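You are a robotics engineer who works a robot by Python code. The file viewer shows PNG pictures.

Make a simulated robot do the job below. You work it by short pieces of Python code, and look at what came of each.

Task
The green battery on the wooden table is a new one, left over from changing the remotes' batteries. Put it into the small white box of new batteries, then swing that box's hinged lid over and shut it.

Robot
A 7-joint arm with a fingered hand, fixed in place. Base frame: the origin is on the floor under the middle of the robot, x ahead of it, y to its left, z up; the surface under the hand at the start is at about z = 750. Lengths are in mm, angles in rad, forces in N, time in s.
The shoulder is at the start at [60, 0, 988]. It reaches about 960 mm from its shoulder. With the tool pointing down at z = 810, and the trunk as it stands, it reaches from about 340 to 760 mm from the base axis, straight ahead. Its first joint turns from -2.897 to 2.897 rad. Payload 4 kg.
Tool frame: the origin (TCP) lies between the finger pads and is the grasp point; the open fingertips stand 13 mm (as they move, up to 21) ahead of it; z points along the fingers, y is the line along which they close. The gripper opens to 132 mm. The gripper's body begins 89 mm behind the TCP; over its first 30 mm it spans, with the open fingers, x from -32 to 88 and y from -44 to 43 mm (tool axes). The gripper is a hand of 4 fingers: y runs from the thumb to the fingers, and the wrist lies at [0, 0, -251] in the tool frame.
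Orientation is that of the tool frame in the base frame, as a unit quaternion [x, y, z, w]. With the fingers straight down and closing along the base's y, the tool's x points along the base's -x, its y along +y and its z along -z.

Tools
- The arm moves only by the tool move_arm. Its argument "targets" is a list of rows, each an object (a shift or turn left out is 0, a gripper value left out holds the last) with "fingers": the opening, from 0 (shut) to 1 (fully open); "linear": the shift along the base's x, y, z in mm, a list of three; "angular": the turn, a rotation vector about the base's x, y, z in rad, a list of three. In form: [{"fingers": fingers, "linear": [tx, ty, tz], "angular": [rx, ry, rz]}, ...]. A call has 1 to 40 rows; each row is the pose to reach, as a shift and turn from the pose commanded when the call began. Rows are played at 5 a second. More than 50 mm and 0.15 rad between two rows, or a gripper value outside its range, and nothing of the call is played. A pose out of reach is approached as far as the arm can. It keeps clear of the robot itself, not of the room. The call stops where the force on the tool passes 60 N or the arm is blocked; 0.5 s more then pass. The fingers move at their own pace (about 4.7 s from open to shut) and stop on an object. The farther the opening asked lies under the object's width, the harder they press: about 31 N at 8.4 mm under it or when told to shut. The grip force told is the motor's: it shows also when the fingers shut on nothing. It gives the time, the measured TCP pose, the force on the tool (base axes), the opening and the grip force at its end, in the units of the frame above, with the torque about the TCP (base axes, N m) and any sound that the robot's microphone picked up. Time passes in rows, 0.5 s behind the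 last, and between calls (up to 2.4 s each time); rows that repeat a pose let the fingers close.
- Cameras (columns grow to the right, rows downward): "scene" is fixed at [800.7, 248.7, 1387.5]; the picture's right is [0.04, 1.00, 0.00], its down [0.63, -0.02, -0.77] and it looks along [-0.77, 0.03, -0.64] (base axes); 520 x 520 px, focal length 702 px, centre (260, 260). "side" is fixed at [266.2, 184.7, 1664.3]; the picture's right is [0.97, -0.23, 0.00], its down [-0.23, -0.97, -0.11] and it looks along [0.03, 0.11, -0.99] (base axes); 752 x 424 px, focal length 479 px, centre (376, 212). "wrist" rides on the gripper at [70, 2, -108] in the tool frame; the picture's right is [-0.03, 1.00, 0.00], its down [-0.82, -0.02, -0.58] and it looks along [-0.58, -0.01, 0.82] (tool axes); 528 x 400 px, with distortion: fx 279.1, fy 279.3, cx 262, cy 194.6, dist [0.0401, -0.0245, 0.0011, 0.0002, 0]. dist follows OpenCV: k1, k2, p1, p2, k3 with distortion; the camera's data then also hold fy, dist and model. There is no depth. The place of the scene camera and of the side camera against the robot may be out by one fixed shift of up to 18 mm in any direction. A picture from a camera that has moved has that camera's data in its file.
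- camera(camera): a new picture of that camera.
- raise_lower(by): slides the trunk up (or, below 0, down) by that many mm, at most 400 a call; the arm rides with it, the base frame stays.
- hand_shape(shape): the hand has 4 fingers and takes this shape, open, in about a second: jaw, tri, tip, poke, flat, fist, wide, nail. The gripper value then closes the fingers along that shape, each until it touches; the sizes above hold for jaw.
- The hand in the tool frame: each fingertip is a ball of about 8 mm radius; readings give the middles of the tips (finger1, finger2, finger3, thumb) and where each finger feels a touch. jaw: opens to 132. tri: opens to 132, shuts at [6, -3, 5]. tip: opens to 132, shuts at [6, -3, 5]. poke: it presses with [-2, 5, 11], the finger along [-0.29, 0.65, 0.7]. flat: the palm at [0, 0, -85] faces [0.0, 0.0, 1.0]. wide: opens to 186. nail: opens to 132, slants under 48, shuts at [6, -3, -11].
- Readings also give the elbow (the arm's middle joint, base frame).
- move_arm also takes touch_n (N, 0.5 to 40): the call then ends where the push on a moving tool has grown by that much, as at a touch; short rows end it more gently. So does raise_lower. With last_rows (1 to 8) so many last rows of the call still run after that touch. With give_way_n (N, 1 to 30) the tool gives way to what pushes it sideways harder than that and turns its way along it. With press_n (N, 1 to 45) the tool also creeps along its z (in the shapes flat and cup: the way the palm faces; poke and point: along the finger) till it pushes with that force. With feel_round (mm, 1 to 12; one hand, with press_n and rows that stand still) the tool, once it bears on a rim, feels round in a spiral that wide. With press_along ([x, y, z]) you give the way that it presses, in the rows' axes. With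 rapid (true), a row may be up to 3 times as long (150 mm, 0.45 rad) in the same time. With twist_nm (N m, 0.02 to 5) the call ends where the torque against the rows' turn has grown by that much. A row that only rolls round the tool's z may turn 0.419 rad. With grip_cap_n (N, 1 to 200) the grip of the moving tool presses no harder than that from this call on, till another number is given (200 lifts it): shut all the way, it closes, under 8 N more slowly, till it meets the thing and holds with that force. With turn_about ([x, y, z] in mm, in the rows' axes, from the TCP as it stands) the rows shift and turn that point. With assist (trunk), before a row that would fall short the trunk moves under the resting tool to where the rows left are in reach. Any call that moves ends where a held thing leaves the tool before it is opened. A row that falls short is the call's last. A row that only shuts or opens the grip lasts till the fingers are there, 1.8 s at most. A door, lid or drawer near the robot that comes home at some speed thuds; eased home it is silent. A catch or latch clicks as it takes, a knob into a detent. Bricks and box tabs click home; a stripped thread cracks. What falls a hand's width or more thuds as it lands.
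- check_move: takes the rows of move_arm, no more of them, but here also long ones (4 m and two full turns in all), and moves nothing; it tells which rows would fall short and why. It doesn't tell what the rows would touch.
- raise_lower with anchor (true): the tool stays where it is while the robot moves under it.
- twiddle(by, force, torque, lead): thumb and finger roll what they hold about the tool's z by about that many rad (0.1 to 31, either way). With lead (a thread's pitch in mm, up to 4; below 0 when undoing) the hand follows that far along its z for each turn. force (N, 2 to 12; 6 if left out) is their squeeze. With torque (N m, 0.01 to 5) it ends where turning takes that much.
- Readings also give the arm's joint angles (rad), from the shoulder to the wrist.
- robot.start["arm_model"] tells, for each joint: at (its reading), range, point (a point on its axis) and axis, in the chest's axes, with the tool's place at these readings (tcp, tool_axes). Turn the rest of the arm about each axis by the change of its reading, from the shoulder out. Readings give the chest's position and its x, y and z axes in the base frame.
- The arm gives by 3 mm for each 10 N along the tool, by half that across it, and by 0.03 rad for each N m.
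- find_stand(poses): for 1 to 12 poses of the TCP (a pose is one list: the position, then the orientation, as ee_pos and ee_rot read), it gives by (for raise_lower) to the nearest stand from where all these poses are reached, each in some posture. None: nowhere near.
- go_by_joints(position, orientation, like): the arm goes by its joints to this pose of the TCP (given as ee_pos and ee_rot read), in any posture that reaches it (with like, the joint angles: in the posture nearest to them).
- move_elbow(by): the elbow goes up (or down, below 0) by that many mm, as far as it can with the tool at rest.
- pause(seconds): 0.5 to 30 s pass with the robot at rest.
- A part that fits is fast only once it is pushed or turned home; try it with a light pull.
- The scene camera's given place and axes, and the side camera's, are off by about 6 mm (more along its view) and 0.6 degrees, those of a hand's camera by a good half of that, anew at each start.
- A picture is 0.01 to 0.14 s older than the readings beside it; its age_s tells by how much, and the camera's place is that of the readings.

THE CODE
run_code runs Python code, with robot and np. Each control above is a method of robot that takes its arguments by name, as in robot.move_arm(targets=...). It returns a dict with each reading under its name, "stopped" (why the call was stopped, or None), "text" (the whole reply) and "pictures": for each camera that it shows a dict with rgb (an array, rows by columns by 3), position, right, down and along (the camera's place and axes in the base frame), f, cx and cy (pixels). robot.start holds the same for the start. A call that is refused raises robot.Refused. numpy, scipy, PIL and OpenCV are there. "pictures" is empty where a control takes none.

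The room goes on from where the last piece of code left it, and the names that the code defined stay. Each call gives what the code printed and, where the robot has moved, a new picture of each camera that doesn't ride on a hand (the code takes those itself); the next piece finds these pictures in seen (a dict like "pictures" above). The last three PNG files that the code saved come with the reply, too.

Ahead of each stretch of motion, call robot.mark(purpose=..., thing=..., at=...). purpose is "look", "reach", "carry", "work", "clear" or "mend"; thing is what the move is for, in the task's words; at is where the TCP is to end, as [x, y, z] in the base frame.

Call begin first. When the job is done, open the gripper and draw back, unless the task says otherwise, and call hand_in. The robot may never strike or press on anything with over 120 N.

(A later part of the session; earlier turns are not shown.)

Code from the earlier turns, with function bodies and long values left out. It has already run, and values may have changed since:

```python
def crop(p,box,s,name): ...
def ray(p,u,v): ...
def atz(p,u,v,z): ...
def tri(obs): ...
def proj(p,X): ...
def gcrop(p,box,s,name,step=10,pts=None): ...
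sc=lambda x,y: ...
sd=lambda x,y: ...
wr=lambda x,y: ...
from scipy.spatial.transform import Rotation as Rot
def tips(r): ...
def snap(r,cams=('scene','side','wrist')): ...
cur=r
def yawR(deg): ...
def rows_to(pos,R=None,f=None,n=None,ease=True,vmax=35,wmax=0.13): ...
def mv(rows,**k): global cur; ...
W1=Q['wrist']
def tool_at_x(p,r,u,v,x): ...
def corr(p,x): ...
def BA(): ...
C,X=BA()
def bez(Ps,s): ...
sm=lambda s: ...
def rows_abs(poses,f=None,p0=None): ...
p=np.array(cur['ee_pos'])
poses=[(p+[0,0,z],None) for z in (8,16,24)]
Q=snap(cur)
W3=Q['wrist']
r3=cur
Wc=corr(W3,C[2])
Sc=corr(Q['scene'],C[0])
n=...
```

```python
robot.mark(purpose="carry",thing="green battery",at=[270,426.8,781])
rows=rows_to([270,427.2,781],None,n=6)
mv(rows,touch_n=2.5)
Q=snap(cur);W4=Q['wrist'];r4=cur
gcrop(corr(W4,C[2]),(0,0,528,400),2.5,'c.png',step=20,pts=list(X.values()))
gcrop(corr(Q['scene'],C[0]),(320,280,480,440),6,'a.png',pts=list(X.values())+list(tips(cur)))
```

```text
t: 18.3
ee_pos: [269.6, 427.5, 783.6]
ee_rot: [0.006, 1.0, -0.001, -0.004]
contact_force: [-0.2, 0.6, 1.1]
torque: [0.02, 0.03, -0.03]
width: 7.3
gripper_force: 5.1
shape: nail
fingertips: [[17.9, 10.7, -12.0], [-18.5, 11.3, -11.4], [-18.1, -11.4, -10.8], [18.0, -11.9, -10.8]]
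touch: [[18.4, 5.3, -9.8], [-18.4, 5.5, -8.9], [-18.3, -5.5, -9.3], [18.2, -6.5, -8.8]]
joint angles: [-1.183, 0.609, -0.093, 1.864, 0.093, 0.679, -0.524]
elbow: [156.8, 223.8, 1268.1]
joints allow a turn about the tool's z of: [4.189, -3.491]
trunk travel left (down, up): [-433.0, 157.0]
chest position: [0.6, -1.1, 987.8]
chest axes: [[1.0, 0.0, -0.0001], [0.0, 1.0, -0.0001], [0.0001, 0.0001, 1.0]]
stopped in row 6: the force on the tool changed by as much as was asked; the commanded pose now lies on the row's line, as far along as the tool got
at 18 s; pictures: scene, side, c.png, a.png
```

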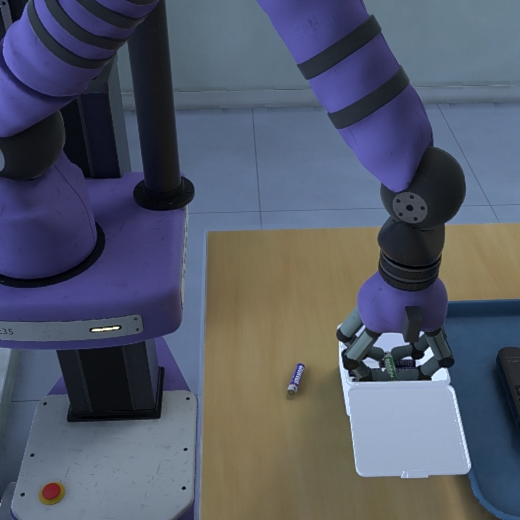

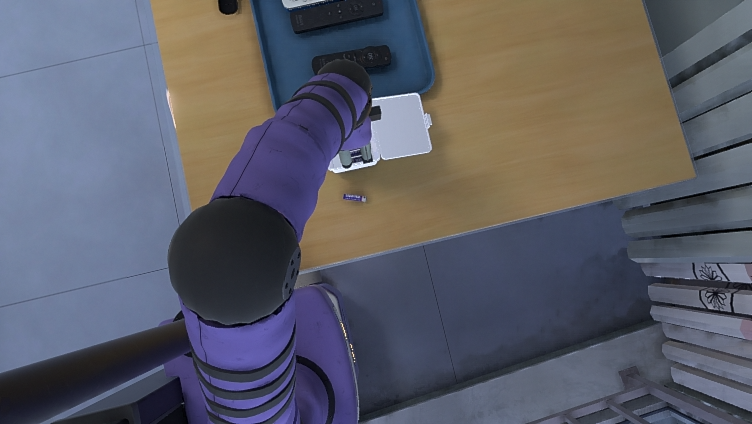

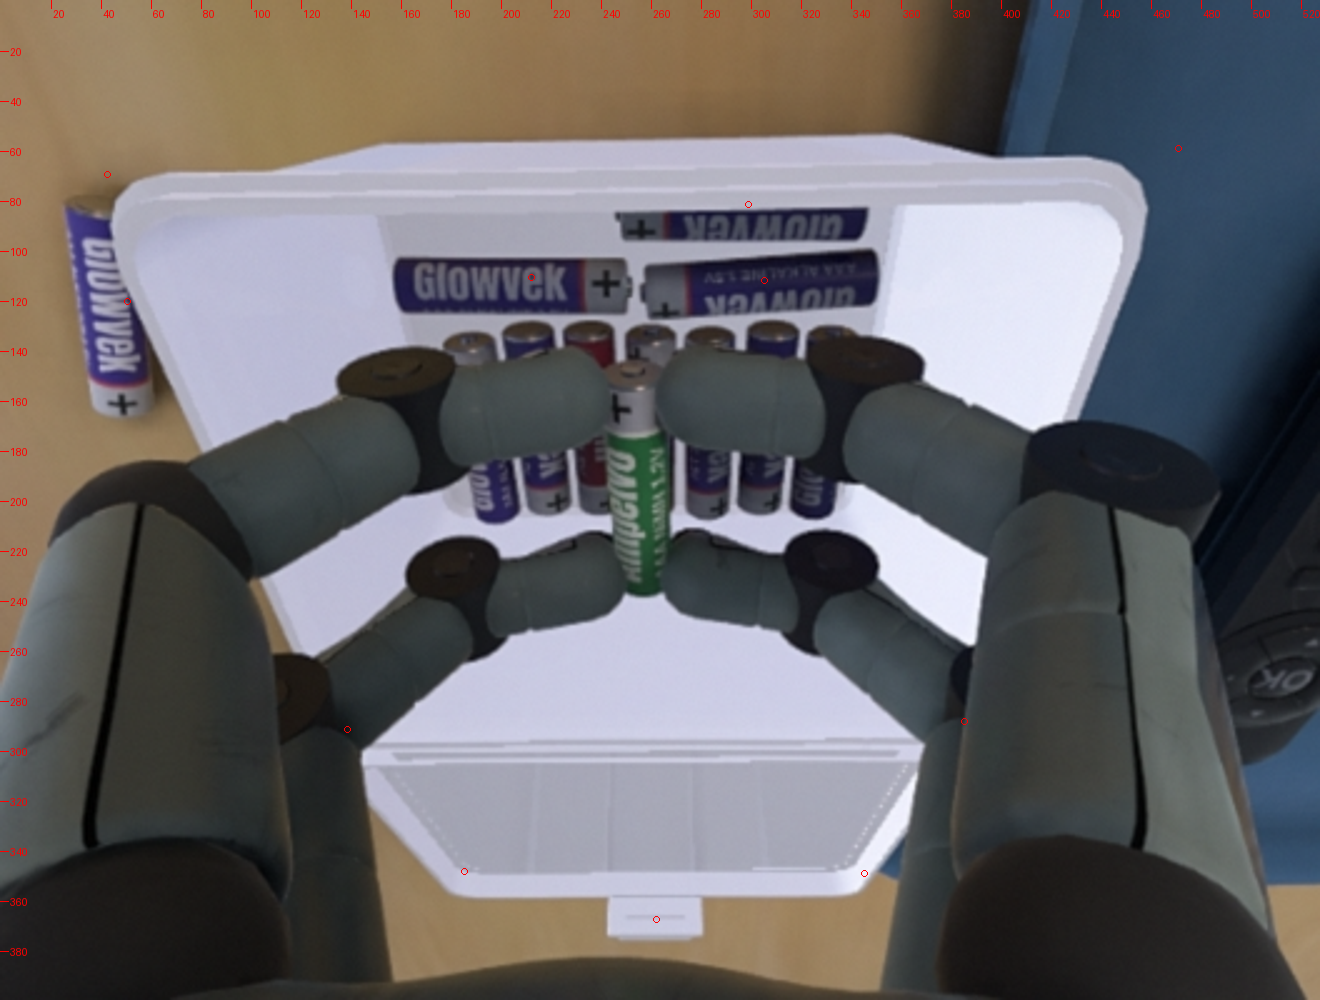

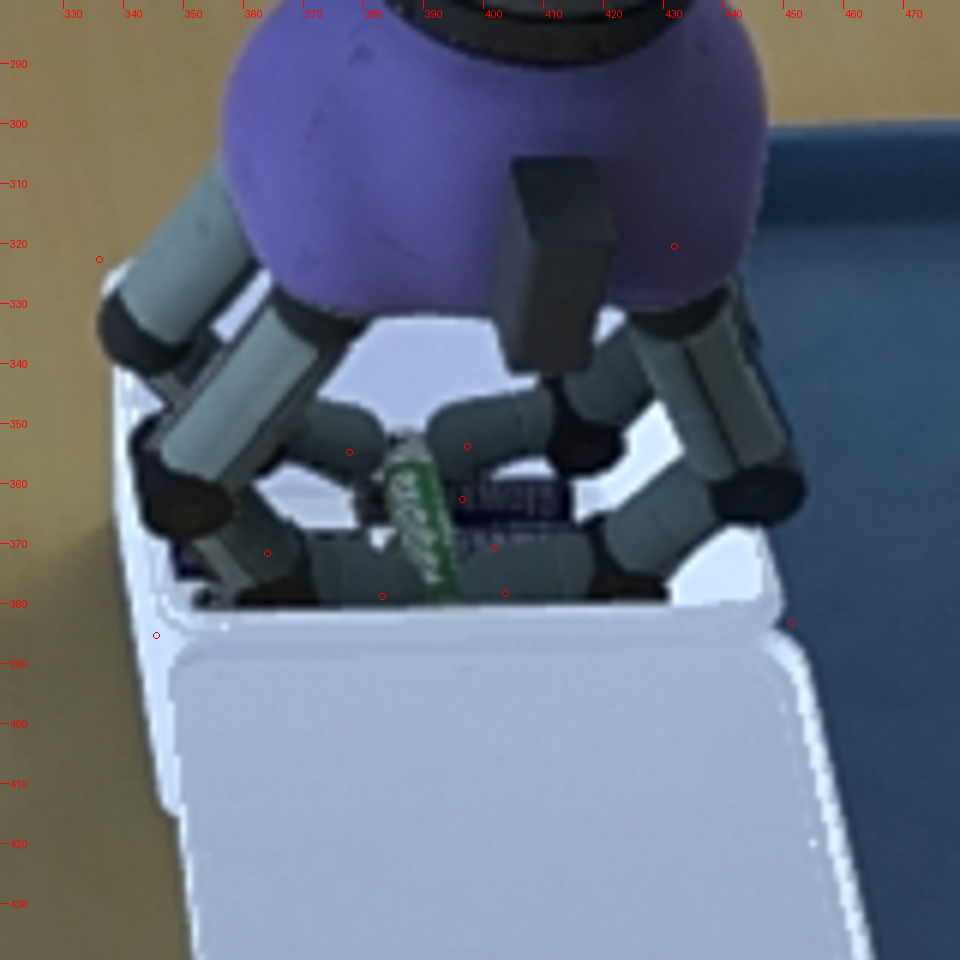

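```python
robot.mark(purpose="clear",thing="green battery",at=[269.6,427.5,783.6])
mv([dict(fingers=15.5/132)])
Q=snap(cur)
gcrop(corr(Q['wrist'],C[2]),(0,0,528,400),2.5,'c.png',step=20)
```

```text
t: 19.9
ee_pos: [269.1, 425.9, 785.5]
ee_rot: [0.007, 1.0, -0.001, -0.004]
contact_force: [1.0, -1.0, 7.5]
mean force: [-0.02, -0.28, 4.42]
torque: [0.03, 0.05, -0.08]
width: 14.9
gripper_force: 0.1
shape: nail
fingertips: [[18.2, 14.0, -12.2], [-17.3, 13.8, -12.0], [-18.1, -14.4, -12.2], [17.6, -15.4, -12.1]]
touch: [[18.1, 52.7, -28.0], [-19.2, 52.9, -27.7], [-18.1, -53.0, -27.9], [17.8, -53.9, -27.9]]
joint angles: [-1.182, 0.606, -0.093, 1.862, 0.093, 0.682, -0.524]
elbow: [153.3, 220.6, 1270.1]
joints allow a turn about the tool's z of: [4.189, -3.491]
trunk travel left (down, up): [-433.0, 157.0]
chest position: [0.4, -1.4, 987.8]
chest axes: [[1.0, 0.0, 0.0001], [0.0, 1.0, 0.0003], [-0.0001, -0.0003, 1.0]]
at 20 s; pictures: scene, side, c.png
```

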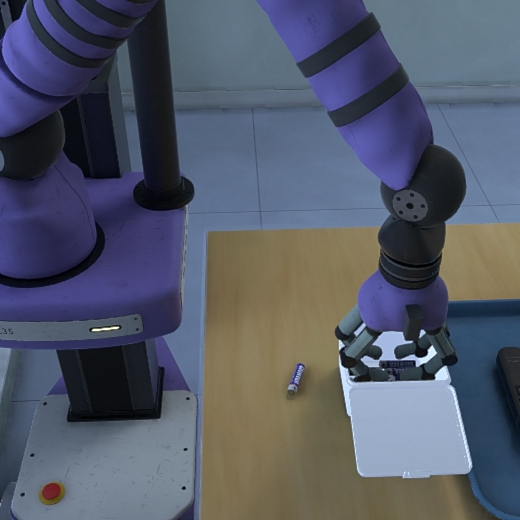

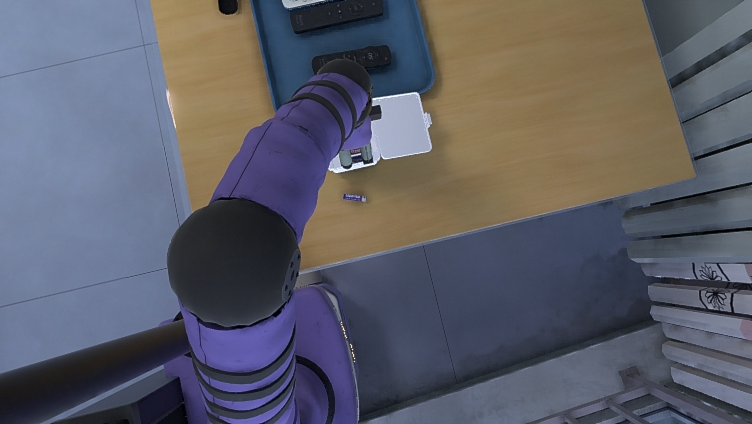

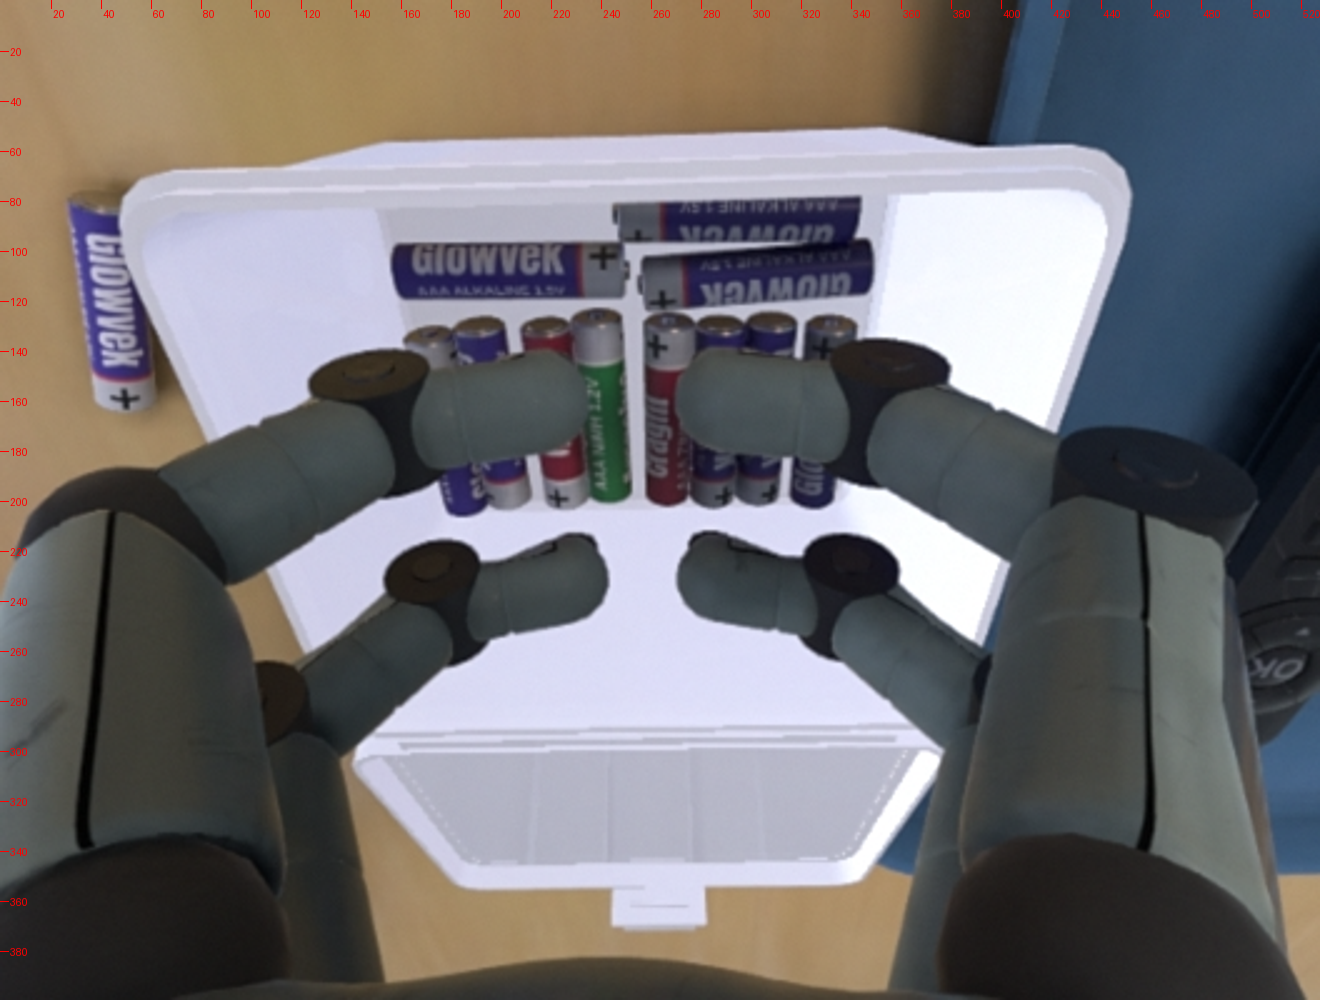

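```python
p=np.array(cur['ee_pos'])-[0,0,2]
robot.mark(purpose="clear",thing="white box",at=[305,395,858])
poses=[(p+[0,0,z],None) for z in (2,4,8,16)]
n=6
for i in range(1,n+1):
    s=i/n;u=0.5*(1-(1-s)**2)+0.5*sm(s)
    poses.append((bez([p+[0,0,16],p+[0,0,55],p+[5,-5,75],[305,395,858]],u),None))
for q,_ in poses: print(q.round(0),end=' ')
mv(rows_abs(poses,f=7/132,p0=p))
Q=snap(cur);W5=Q['wrist'];r5=cur
gcrop(corr(W5,C[2]),(0,0,528,400),2,'b.png',step=20,pts=list(X.values()))
if 'touch:' not in cur['text'] and not cur['stopped']:
    robot.mark(purpose="reach",thing="hinged lid",at=[392,378,772])
    cur=robot.hand_shape(shape='poke');print(cur['text'])
    Q=snap(cur);W6=Q['wrist'];r6=cur;S6=Q['scene']
    gcrop(corr(W6,C[2]),(0,0,528,400),2.5,'c.png',step=20,pts=list(X.values())+list(tips(cur)))
    gcrop(corr(S6,C[0]),(280,240,490,490),4.5,'a.png',pts=list(X.values())+list(tips(cur)))
```

```text
[269. 426. 786.] [269. 426. 788.] [269. 426. 792.] [269. 426. 800.] [270. 425. 820.] [273. 422. 838.] [280. 416. 850.] [290. 407. 856.] [300. 399. 858.] [305. 395. 858.] t: 21.0
ee_pos: [268.7, 428.0, 792.0]
ee_rot: [0.006, 1.0, -0.002, -0.004]
contact_force: [-0.6, -1.4, -0.8]
torque: [0.03, 0.02, 0.02]
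width: 7.9
gripper_force: 0.1
shape: nail
fingertips: [[18.3, 11.3, -11.7], [-17.7, 9.4, -12.4], [-17.7, -9.1, -12.9], [18.7, -11.7, -11.4]]
joint angles: [-1.185, 0.593, -0.093, 1.855, 0.089, 0.703, -0.518]
elbow: [153.7, 220.1, 1274.2]
joints allow a turn about the tool's z of: [4.189, -3.491]
trunk travel left (down, up): [-433.0, 157.0]
chest position: [0.6, -1.1, 987.7]
chest axes: [[1.0, 0.0, -0.0001], [0.0, 1.0, 0.0], [0.0001, 0.0, 1.0]]
stopped in row 4: the held thing left the tool; the commanded pose is now the measured one
at 21 s; pictures: scene, side, b.png
```

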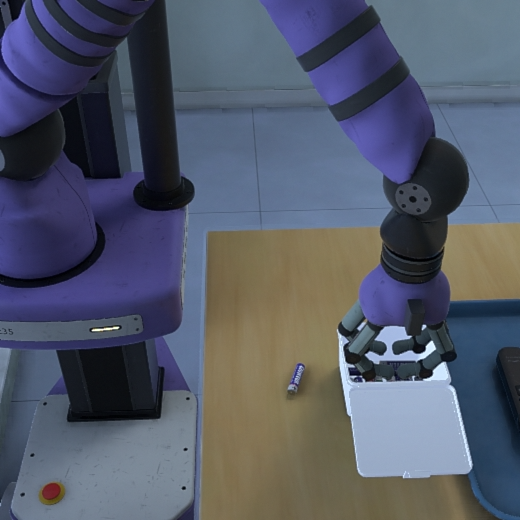

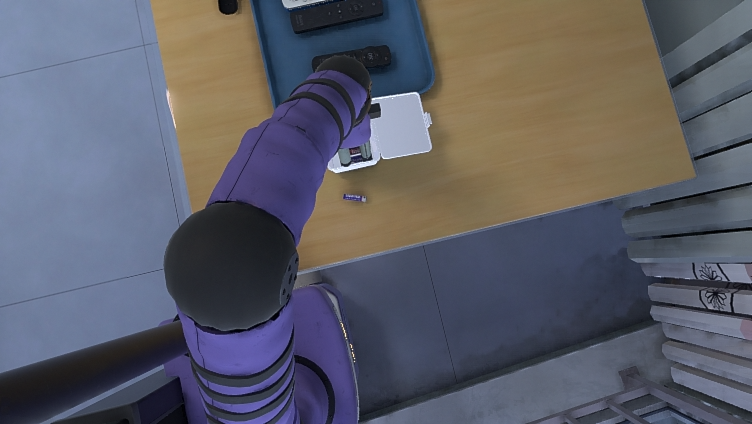

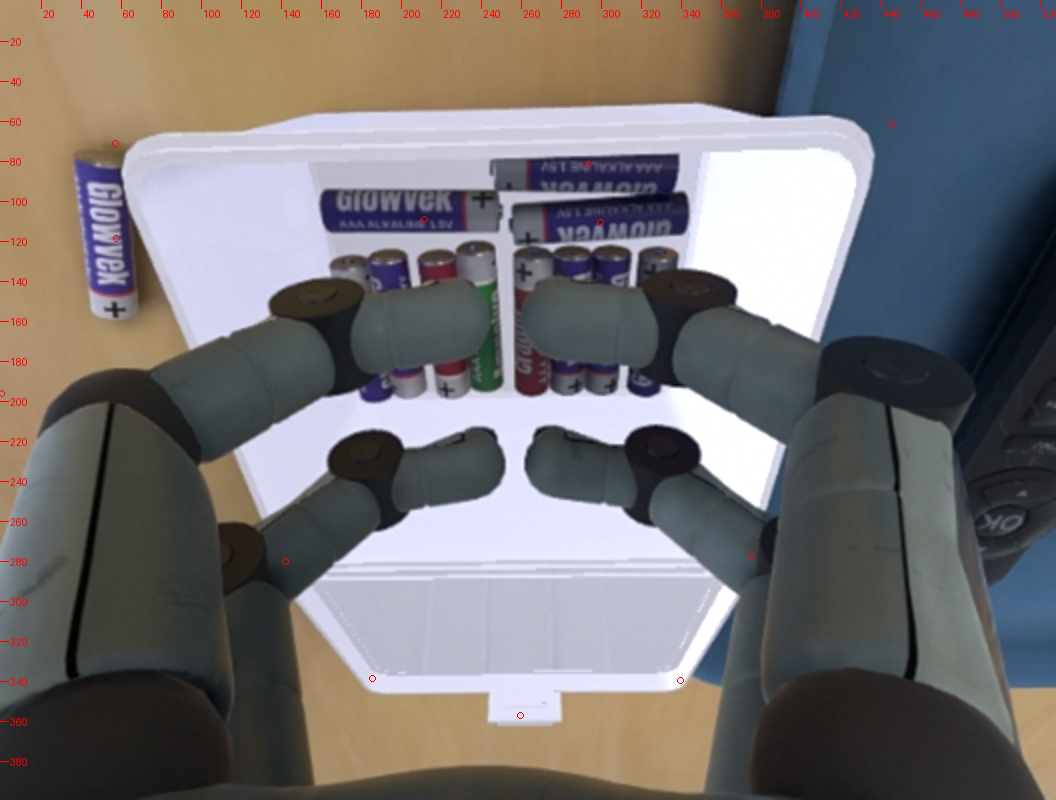

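```python
p=np.array(cur['ee_pos'])
robot.mark(purpose="clear",thing="white box",at=[305,395,858])
n=7
poses=[(bez([p,p+[0,0,45],p+[5,-5,66],[305,395,858]],sm(i/n)),None) for i in range(1,n+1)]
mv(rows_abs(poses))
Q=snap(cur);W5=Q['wrist'];r5=cur
gcrop(corr(W5,C[2]),(0,0,528,400),2,'b.png',step=20,pts=list(X.values()))
if 'touch:' not in cur['text'] and not cur['stopped']:
    robot.mark(purpose="reach",thing="hinged lid",at=[392,378,772])
    cur=robot.hand_shape(shape='poke');print(cur['text'])
    Q=snap(cur);W6=Q['wrist'];r6=cur;S6=Q['scene']
    gcrop(corr(W6,C[2]),(0,0,528,400),2.5,'c.png',step=20,pts=list(X.values())+list(tips(cur)))
    gcrop(corr(S6,C[0]),(280,240,490,490),4.5,'a.png',pts=list(X.values())+list(tips(cur)))
```

```text
t: 22.8
ee_pos: [303.6, 394.9, 856.4]
ee_rot: [0.006, 1.0, -0.002, -0.004]
contact_force: [0.0, -0.7, 0.1]
torque: [-0.01, 0.01, 0.01]
width: 7.5
gripper_force: 0.1
shape: nail
fingertips: [[17.6, 11.6, -10.6], [-18.6, 11.0, -10.7], [-18.1, -12.3, -10.4], [18.1, -12.1, -10.9]]
joint angles: [-1.094, 0.456, -0.103, 1.855, 0.066, 0.841, -0.602]
elbow: [152.7, 170.4, 1303.2]
joints allow a turn about the tool's z of: [4.363, -3.316]
trunk travel left (down, up): [-433.0, 157.0]
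chest position: [0.5, -1.0, 987.8]
chest axes: [[1.0, 0.0, 0.0], [0.0, 1.0, -0.0002], [0.0, 0.0002, 1.0]]
t: 24.4
ee_pos: [303.7, 394.9, 856.3]
ee_rot: [0.006, 1.0, -0.002, -0.004]
contact_force: [-0.9, 0.0, 0.0]
torque: [-0.02, -0.01, -0.01]
width: 0.3
gripper_force: 0.0
shape: poke
fingertips: [[18.8, 13.2, -30.2], [-18.7, 8.9, -31.2], [-18.1, -10.0, -30.7], [0.1, -1.3, 4.3]]
joint angles: [-1.096, 0.456, -0.103, 1.855, 0.066, 0.841, -0.6]
elbow: [154.3, 171.5, 1301.6]
trunk travel left (down, up): [-433.0, 157.0]
chest position: [0.6, -1.1, 987.8]
chest axes: [[1.0, 0.0, -0.0001], [0.0, 1.0, -0.0001], [0.0001, 0.0001, 1.0]]
at 24 s; pictures: scene, side, b.png, c.png, a.png
```

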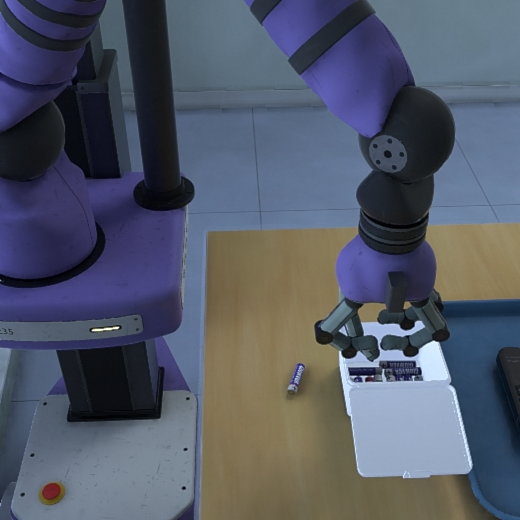

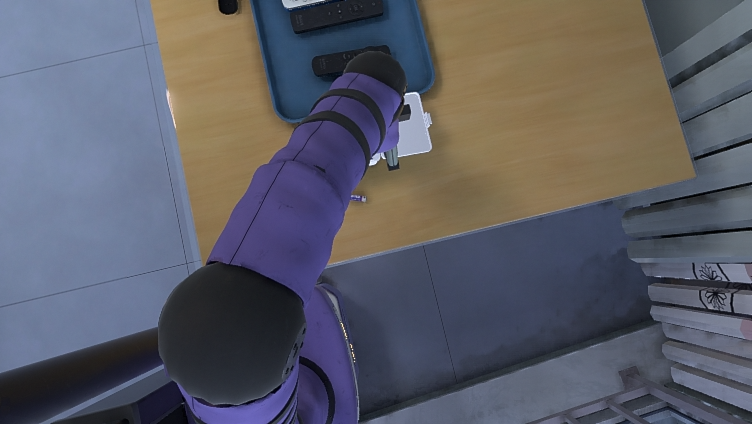

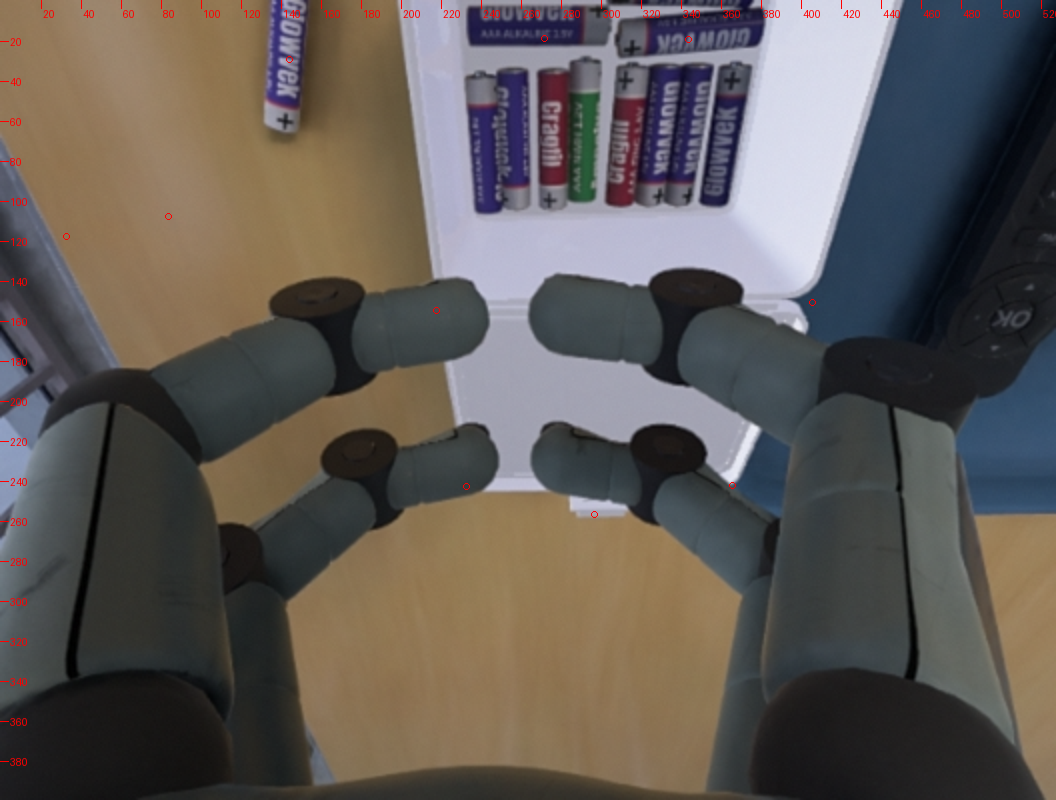

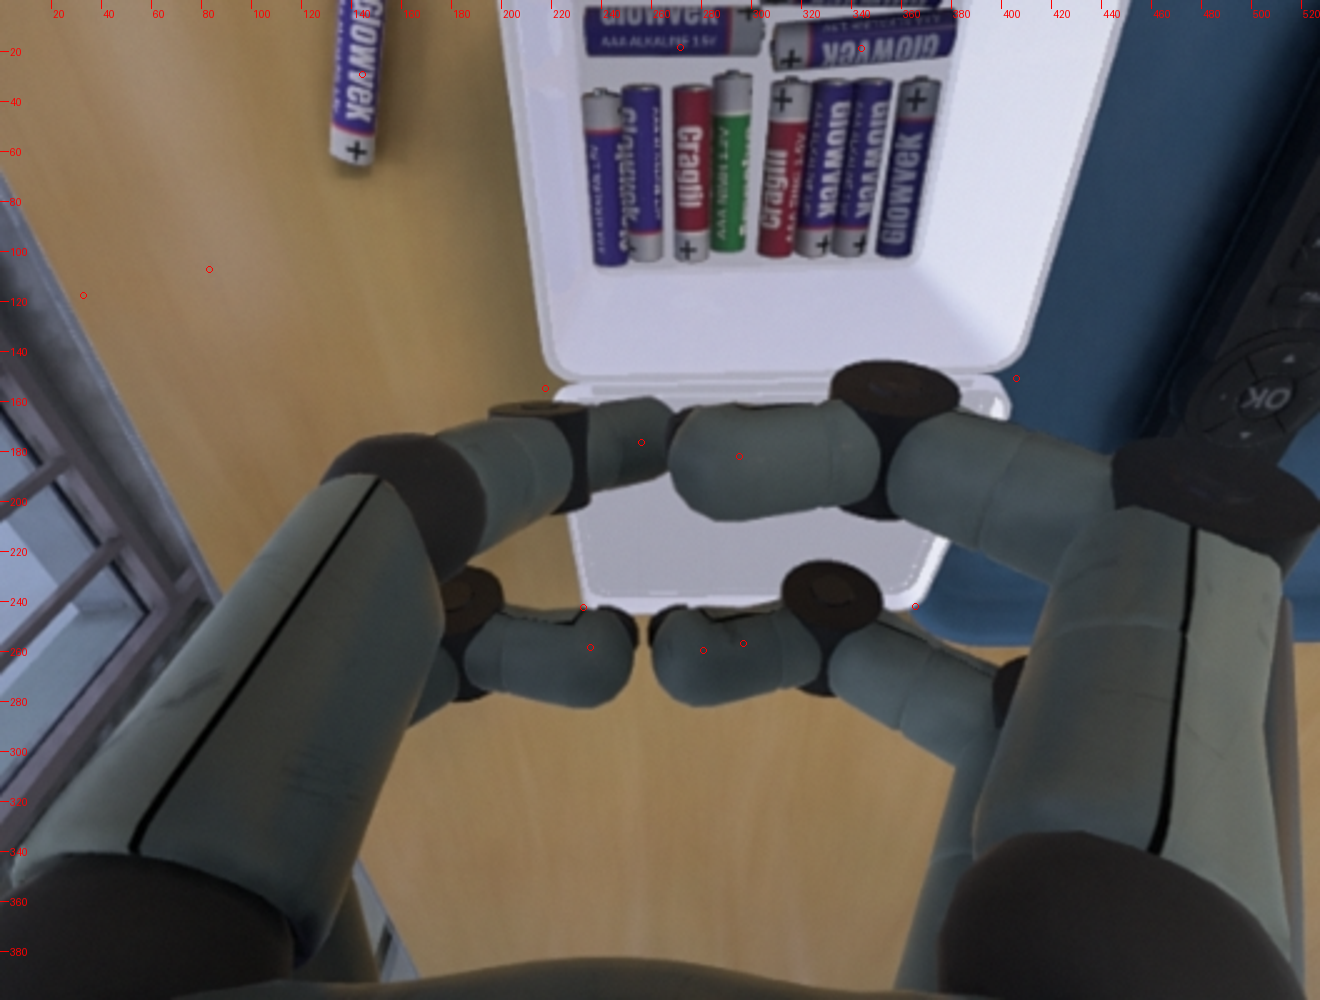

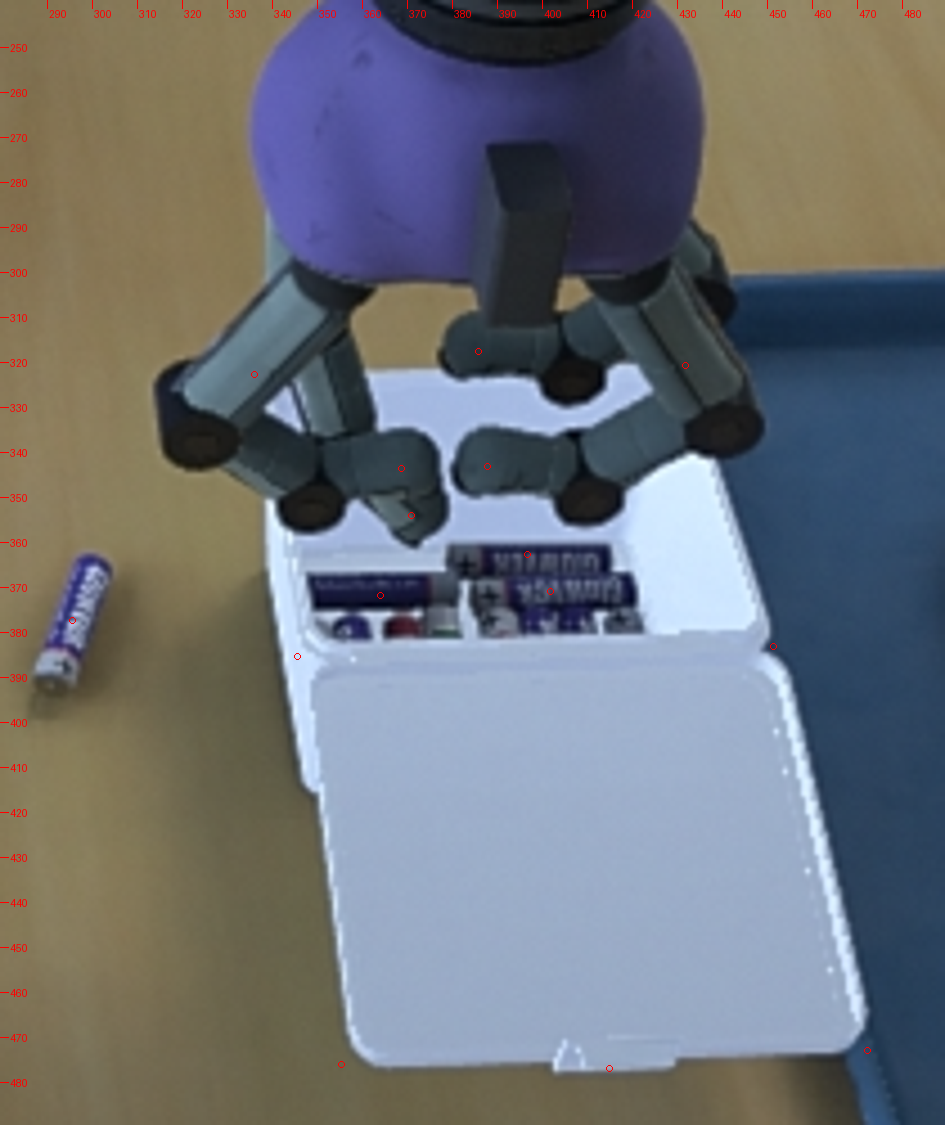

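```python
def aty(p,u,v,y):
    o,d=ray(p,u,v); return (o+d*(y-o[1])/d[1]).round(1)
W1c=corr(W1,C[2]);W6c=corr(W6,C[2]);S6c=corr(S6,C[0])
gcrop(W1c,(135,270,255,385),9,'a.png',step=5)
print('near edge');
for u,v in [(152,283),(185,292),(215,300),(147,289),(185,300),(213,307)]: print(aty(W1c,u,v,368.8))
print('far edge')
for u,v in [(139,344),(180,357),(212,366.5),(139,351.5),(180,364.5),(212,374)]: print(aty(W1c,u,v,482.5))
print('box near');
for u,v in [(240,308.3),(240,311),(240,314),(330,314.5),(330,317.5),(330,320)]: print(aty(W1c,u,v,370))
print('rim now')
for u,v in [(200,10),(216,130),(452,2),(412,132),(240,151),(380,149)]: print(atz(W6c,u,v,812.5).round(1))
for n,(u,v,x) in dict(dip3=(348.3,351.5,-27.5),dip2=(410.3,350.5,-27.5),pip3=(324,337.3,-29),pip2=(440.7,334.3,-29),mcp3=(354,301,-29),mcp2=(418,300,-29),dip1=(406.7,323.8,8.5)).items(): print(n,tool_at_x(S6c,r6,u,v,x))
for n,(u,v,x) in dict(dip1=(357,154,27.5),pip1=(485,195,29),dip2=(332,237,-8.5),dip3=(181,238,-8.5)).items(): print(n,tool_at_x(W6c,r6,u,v,x))
```

```text
near edge
[377.  368.8 792.4]
[348.3 368.8 799.3]
[322.9 368.8 805.1]
[379.1 368.8 798.4]
[346.6 368.8 806.6]
[323.6 368.8 811.4]
far edge
[405.9 482.5 786.2]
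[359.8 482.5 797.6]
[325.2 482.5 805.4]
[403.2 482.5 793.8]
[358.1 482.5 804.8]
[324.2 482.5 812.4]
box near
[302.2 370.  810.5]
[302.1 370.  812.8]
[301.9 370.  815.3]
[228.7 370.  811.2]
[229.3 370.  813.8]
[229.7 370.  815.9]
rim now
[237.7 370.2 812.5]
[295.2 369.9 812.5]
[238.7 484.4 812.5]
[300.6 483.4 812.5]
[309.  382.8 812.5]
[310.7 467.3 812.5]
dip3 [-27.5 -31.5 -29.7]
dip2 [-27.5  29.8 -29.6]
pip3 [-29.  -57.1 -51.7]
pip2 [-29.   55.6 -53.1]
mcp3 [-29.  -32.4 -98.6]
mcp2 [-29.   26.8 -98.6]
dip1 [  8.5  33.  -30.8]
dip1 [ 27.5  33.3 -27.5]
pip1 [ 29.   56.9 -53.6]
dip2 [ -8.5  29.2 -28.9]
dip3 [ -8.5 -31.6 -27.9]
at 24 s; pictures: a.png
```

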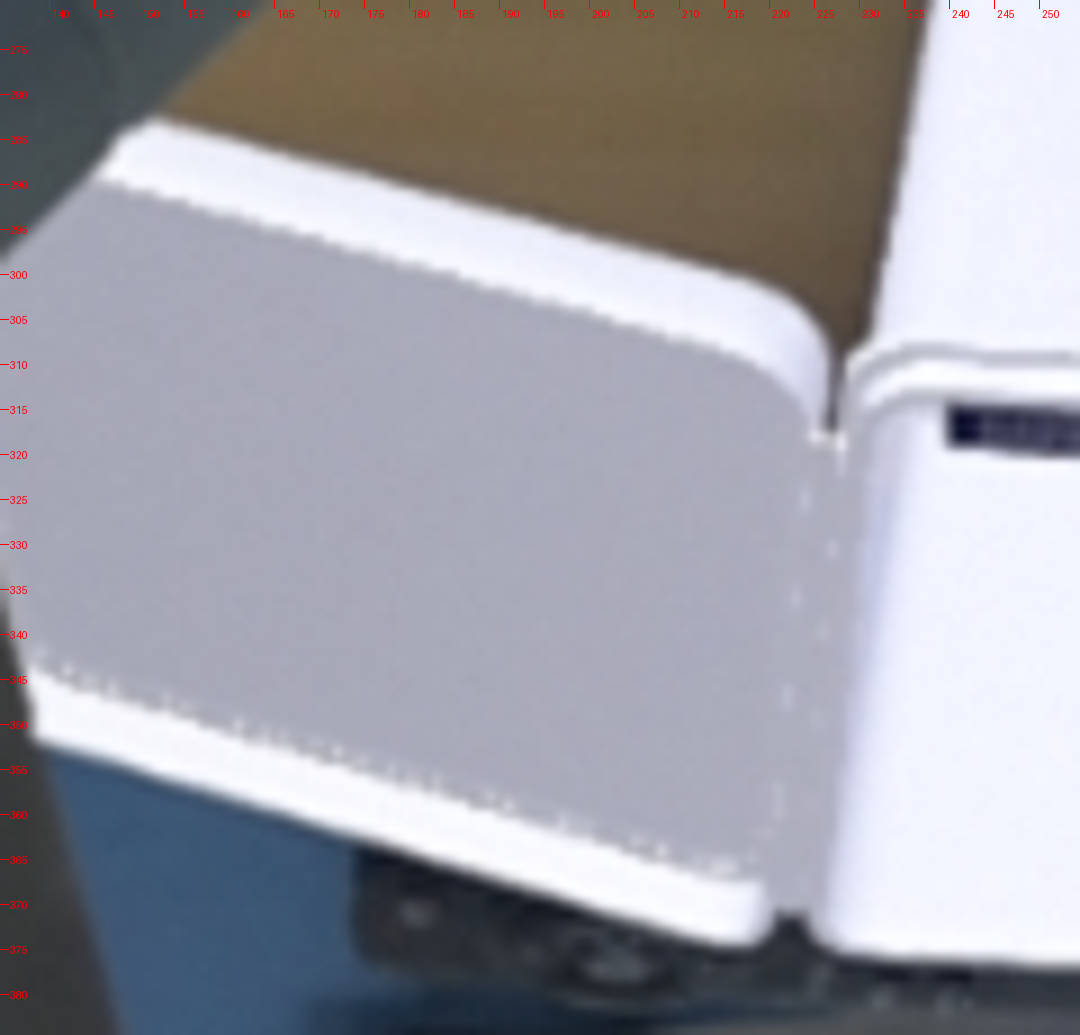

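```python
TIP=np.array([0.1,-1.0,4.6])
def seg(a,b,r,n=7): return [(*(np.array(a)*(1-s)+np.array(b)*s),r) for s in np.linspace(0,1,n)]
dipT=TIP-22.5*np.array([-.29,.65,.7])
TH=np.array(seg(TIP,dipT,8.2)+[(*dipT,9.5)]+seg(dipT,[13,-30,-43],8.8)+seg([13,-30,-43],[18,-30,-99],10))
OT=[]
for sx,sy,ty in [(18,1,13),(-18,1,9),(-18,-1,10)]:
    OT+=seg([sx,sy*ty,-30],[sx,sy*32,-28],9)+[(sx,sy*32,-28,11)]+seg([sx,sy*32,-28],[sx,sy*57,-51],9)+[(sx,sy*57,-51,12.5)]+seg([sx,sy*57,-51],[sx,sy*30,-99],10.5)
OT+=[(75,0,-110,22),(0,25,-115,35),(0,-25,-115,35)]
OT=np.array(OT)
H=np.array([313.3,0,814.])
def uv(th): th=np.radians(th); return np.array([np.cos(th),0,np.sin(th)]),np.array([np.sin(th),0,-np.cos(th)])
def dbox(Pp,lo,hi):
    q=np.maximum(np.array(lo)-Pp,Pp-np.array(hi)); return np.linalg.norm(np.maximum(q,0),axis=1)+np.minimum(q.max(1),0)
def dlid(Sp,tip,R,th):
    Pw=tip+R.apply(Sp[:,:3]-TIP);u,n=uv(th);L=np.c_[(Pw-H)@u,Pw[:,1],(Pw-H)@n]
    return (np.minimum(dbox(L,[1,369.5,0],[99,484,6.5]),dbox(L,[98,413,-14],[105,440,4]))-Sp[:,3]).min()
def denv(Sp,tip,R):
    Pw=tip+R.apply(Sp[:,:3]-TIP)
    return (np.minimum(dbox(Pw,[215,369.5,750],[313,484.5,814]),Pw[:,2]-750)-Sp[:,3]).min()
def ori(yaw,tilt,roll=0): return Rot.from_euler('y',roll,degrees=True)*Rot.from_euler('x',tilt,degrees=True)*yawR(yaw)
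def tipat(th,rho,t,y): u,n=uv(th); return H+rho*u+t*n+[0,y,0]
def lidang(tip,R,th0):
    th=th0
    while dlid(TH,tip,R,th)<0 and th<180: th+=.25
    return th
print(ori(0,30).apply([0,0,1]))
for yaw in (0,15):
  for tilt in (25,35,45):
   for roll in (0,12):
    R=ori(yaw,tilt,roll);t0=tipat(-13,84,21,380)
    o=[dlid(TH,t0,R,-13),dlid(OT,t0,R,-13),denv(np.r_[TH,OT],t0,R)]
    th=-13;m=[]
    for a in np.arange(-13,175,2.):
        t=tipat(a,84,14.7,380);th=lidang(t,R,th);m.append(dlid(OT,t,R,th))
    print(yaw,tilt,roll,np.round(o,1),np.round(m[::10],0))
print(t0)
```

```text
[ 0.         0.5       -0.8660254]
0 25 0 [ 2.4  2.3 16.4] [ 6.  5.  9.  7.  7. 12. 17. 22. 27. 31.]
0 25 12 [ 1.4  5.3 16.4] [ 5.  6.  8.  6. 10. 15. 20. 25. 31. 28.]
0 35 0 [ 4.8  1.4 16.4] [ 6.  6.  8.  9.  7. 11. 16. 21. 26. 29.]
0 35 12 [ 3.9  4.7 16.4] [ 8.  6. 11.  6.  9. 15. 19. 24. 30. 26.]
0 45 0 [ 6.3  0.4 11.9] [ 6.  7.  8. 10.  6. 10. 15. 20. 26. 26.]
0 45 12 [6.  4.1 8.1] [ 9.  7. 11.  7.  8. 13. 18. 24. 27. 24.]
15 25 0 [ 2.3 -0.5 16.4] [ 3.  4.  5. 11.  8. 11. 16. 20. 25. 31.]
15 25 12 [ 1.9  3.6 16.4] [ 5.  4.  9.  9.  9. 14. 18. 23. 29. 27.]
15 35 0 [ 4.7 -1.8 16.4] [ 3.  7.  8. 12.  8. 10. 14. 18. 23. 28.]
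15 35 12 [ 4.4  3.2 16.4] [ 7.  7. 11.  9.  8. 12. 16. 21. 27. 25.]
15 45 0 [ 6.3 -1.  15.1] [ 4.  9.  8. 12.  8.  9. 13. 17. 22. 25.]
15 45 12 [6.3 3.1 9.8] [ 8.  8. 10. 10.  8. 11. 15. 20. 26. 23.]
[390.4231133  380.         774.64234007]
at 24 s; pictures: none, as the robot has not moved
```

```python
from scipy.spatial.transform import Slerp
RL=ori(0,35,12)
def tipnow(): return np.array(cur['ee_pos'])+Rot.from_quat(cur['ee_rot']).apply(TIP)
def tcp(t,R): return np.array(t)-R.apply(TIP)
def slerp(Ra,Rb,s): return Rot.from_rotvec((Rb*Ra.inv()).as_rotvec()*s)*Ra
t=tipnow();Rc=Rot.from_quat(cur['ee_rot'])
ctrl=[t,[355,345,845],[390,335,790],[390.4,353,774.8]]
n=11;app=[]
for i in range(1,n+1):
    s=sm(i/n);R=slerp(Rc,RL,s);q=bez(ctrl,s);app.append((tcp(q,R),R))
    print(q.round(0),round(dlid(np.r_[TH,OT],q,R,-13),1),round(denv(np.r_[TH,OT],q,R),1))
sw=[(tcp(tipat(a,84,14.7,381),RL),RL) for a in range(-10,171,20)]+[([228,427,830],yawR(0))]
print(robot.check_move(targets=rows_abs(app+sw))['text'])
```

```text
[307. 391. 851.] 29.9 29.0
[317. 382. 849.] 27.0 26.9
[330. 371. 844.] 24.5 26.0
[345. 360. 835.] 20.9 31.2
[360. 351. 823.] 18.2 42.6
[372. 346. 810.] 16.7 50.2
[381. 345. 797.] 16.6 38.7
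[387. 346. 787.] 15.6 28.4
[390. 349. 780.] 14.6 21.4
[390. 352. 776.] 13.9 17.7
[390. 353. 775.] 13.7 16.6
every row is in reach
fingertips at the last pose, as now bent (base frame): [[211.0, 440.0, 862.0], [247.0, 436.0, 863.0], [247.0, 417.0, 863.0], [228.0, 426.0, 828.0]]
at 24 s; pictures: scene, side
```

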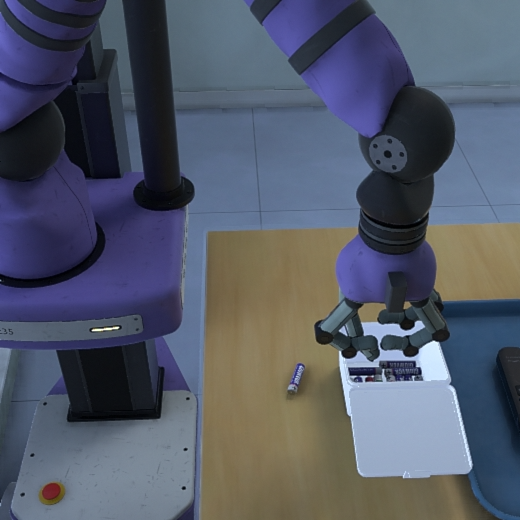

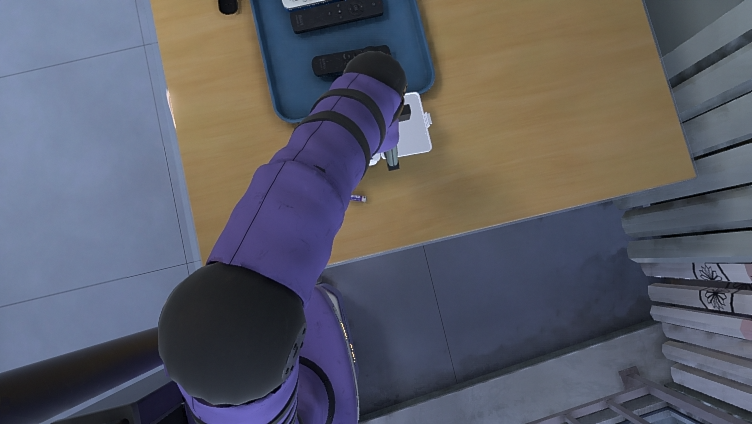

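```python
robot.mark(purpose="reach",thing="hinged lid",at=tcp([390.4,380,774.8],RL).round(1).tolist())
mv(rows_abs(app,p0=np.array([304.5,395,857.3])))
print(tipnow())
def lidpts(th): return [tipat(th,r_,t_,y_) for r_ in (10,50,90) for t_ in (0,6.5) for y_ in (369.5,484)]
Q=snap(cur)
gcrop(corr(Q['wrist'],C[2]),(0,0,528,400),2.5,'c.png',step=20,pts=lidpts(-13)+[tipnow()])
gcrop(corr(Q['scene'],C[0]),(230,310,490,520),4.5,'a.png',pts=lidpts(-13)+[tipnow()])
```

```text
t: 27.0
ee_pos: [391.4, 348.9, 779.8]
ee_rot: [0.03, 0.949, 0.298, -0.098]
contact_force: [0.3, -0.7, -0.5]
torque: [-0.02, -0.03, 0.01]
width: 0.3
gripper_force: 0.2
shape: poke
fingertips: [[18.2, 11.1, -33.5], [-18.1, 11.1, -32.9], [-18.0, -11.0, -32.4], [-0.4, 0.1, 4.4]]
joint angles: [-0.154, 0.682, 0.436, 2.056, 0.869, 0.469, -1.813]
elbow: [313.6, 55.7, 1250.7]
joints allow a turn about the tool's z of: [5.061, -2.967]
trunk travel left (down, up): [-433.0, 157.0]
chest position: [0.1, -0.4, 986.7]
chest axes: [[1.0, 0.0, -0.0001], [0.0, 1.0, -0.0002], [0.0001, 0.0002, 1.0]]
[390.41330171 350.70834316 775.56605131]
at 27 s; pictures: scene, side, c.png, a.png
```

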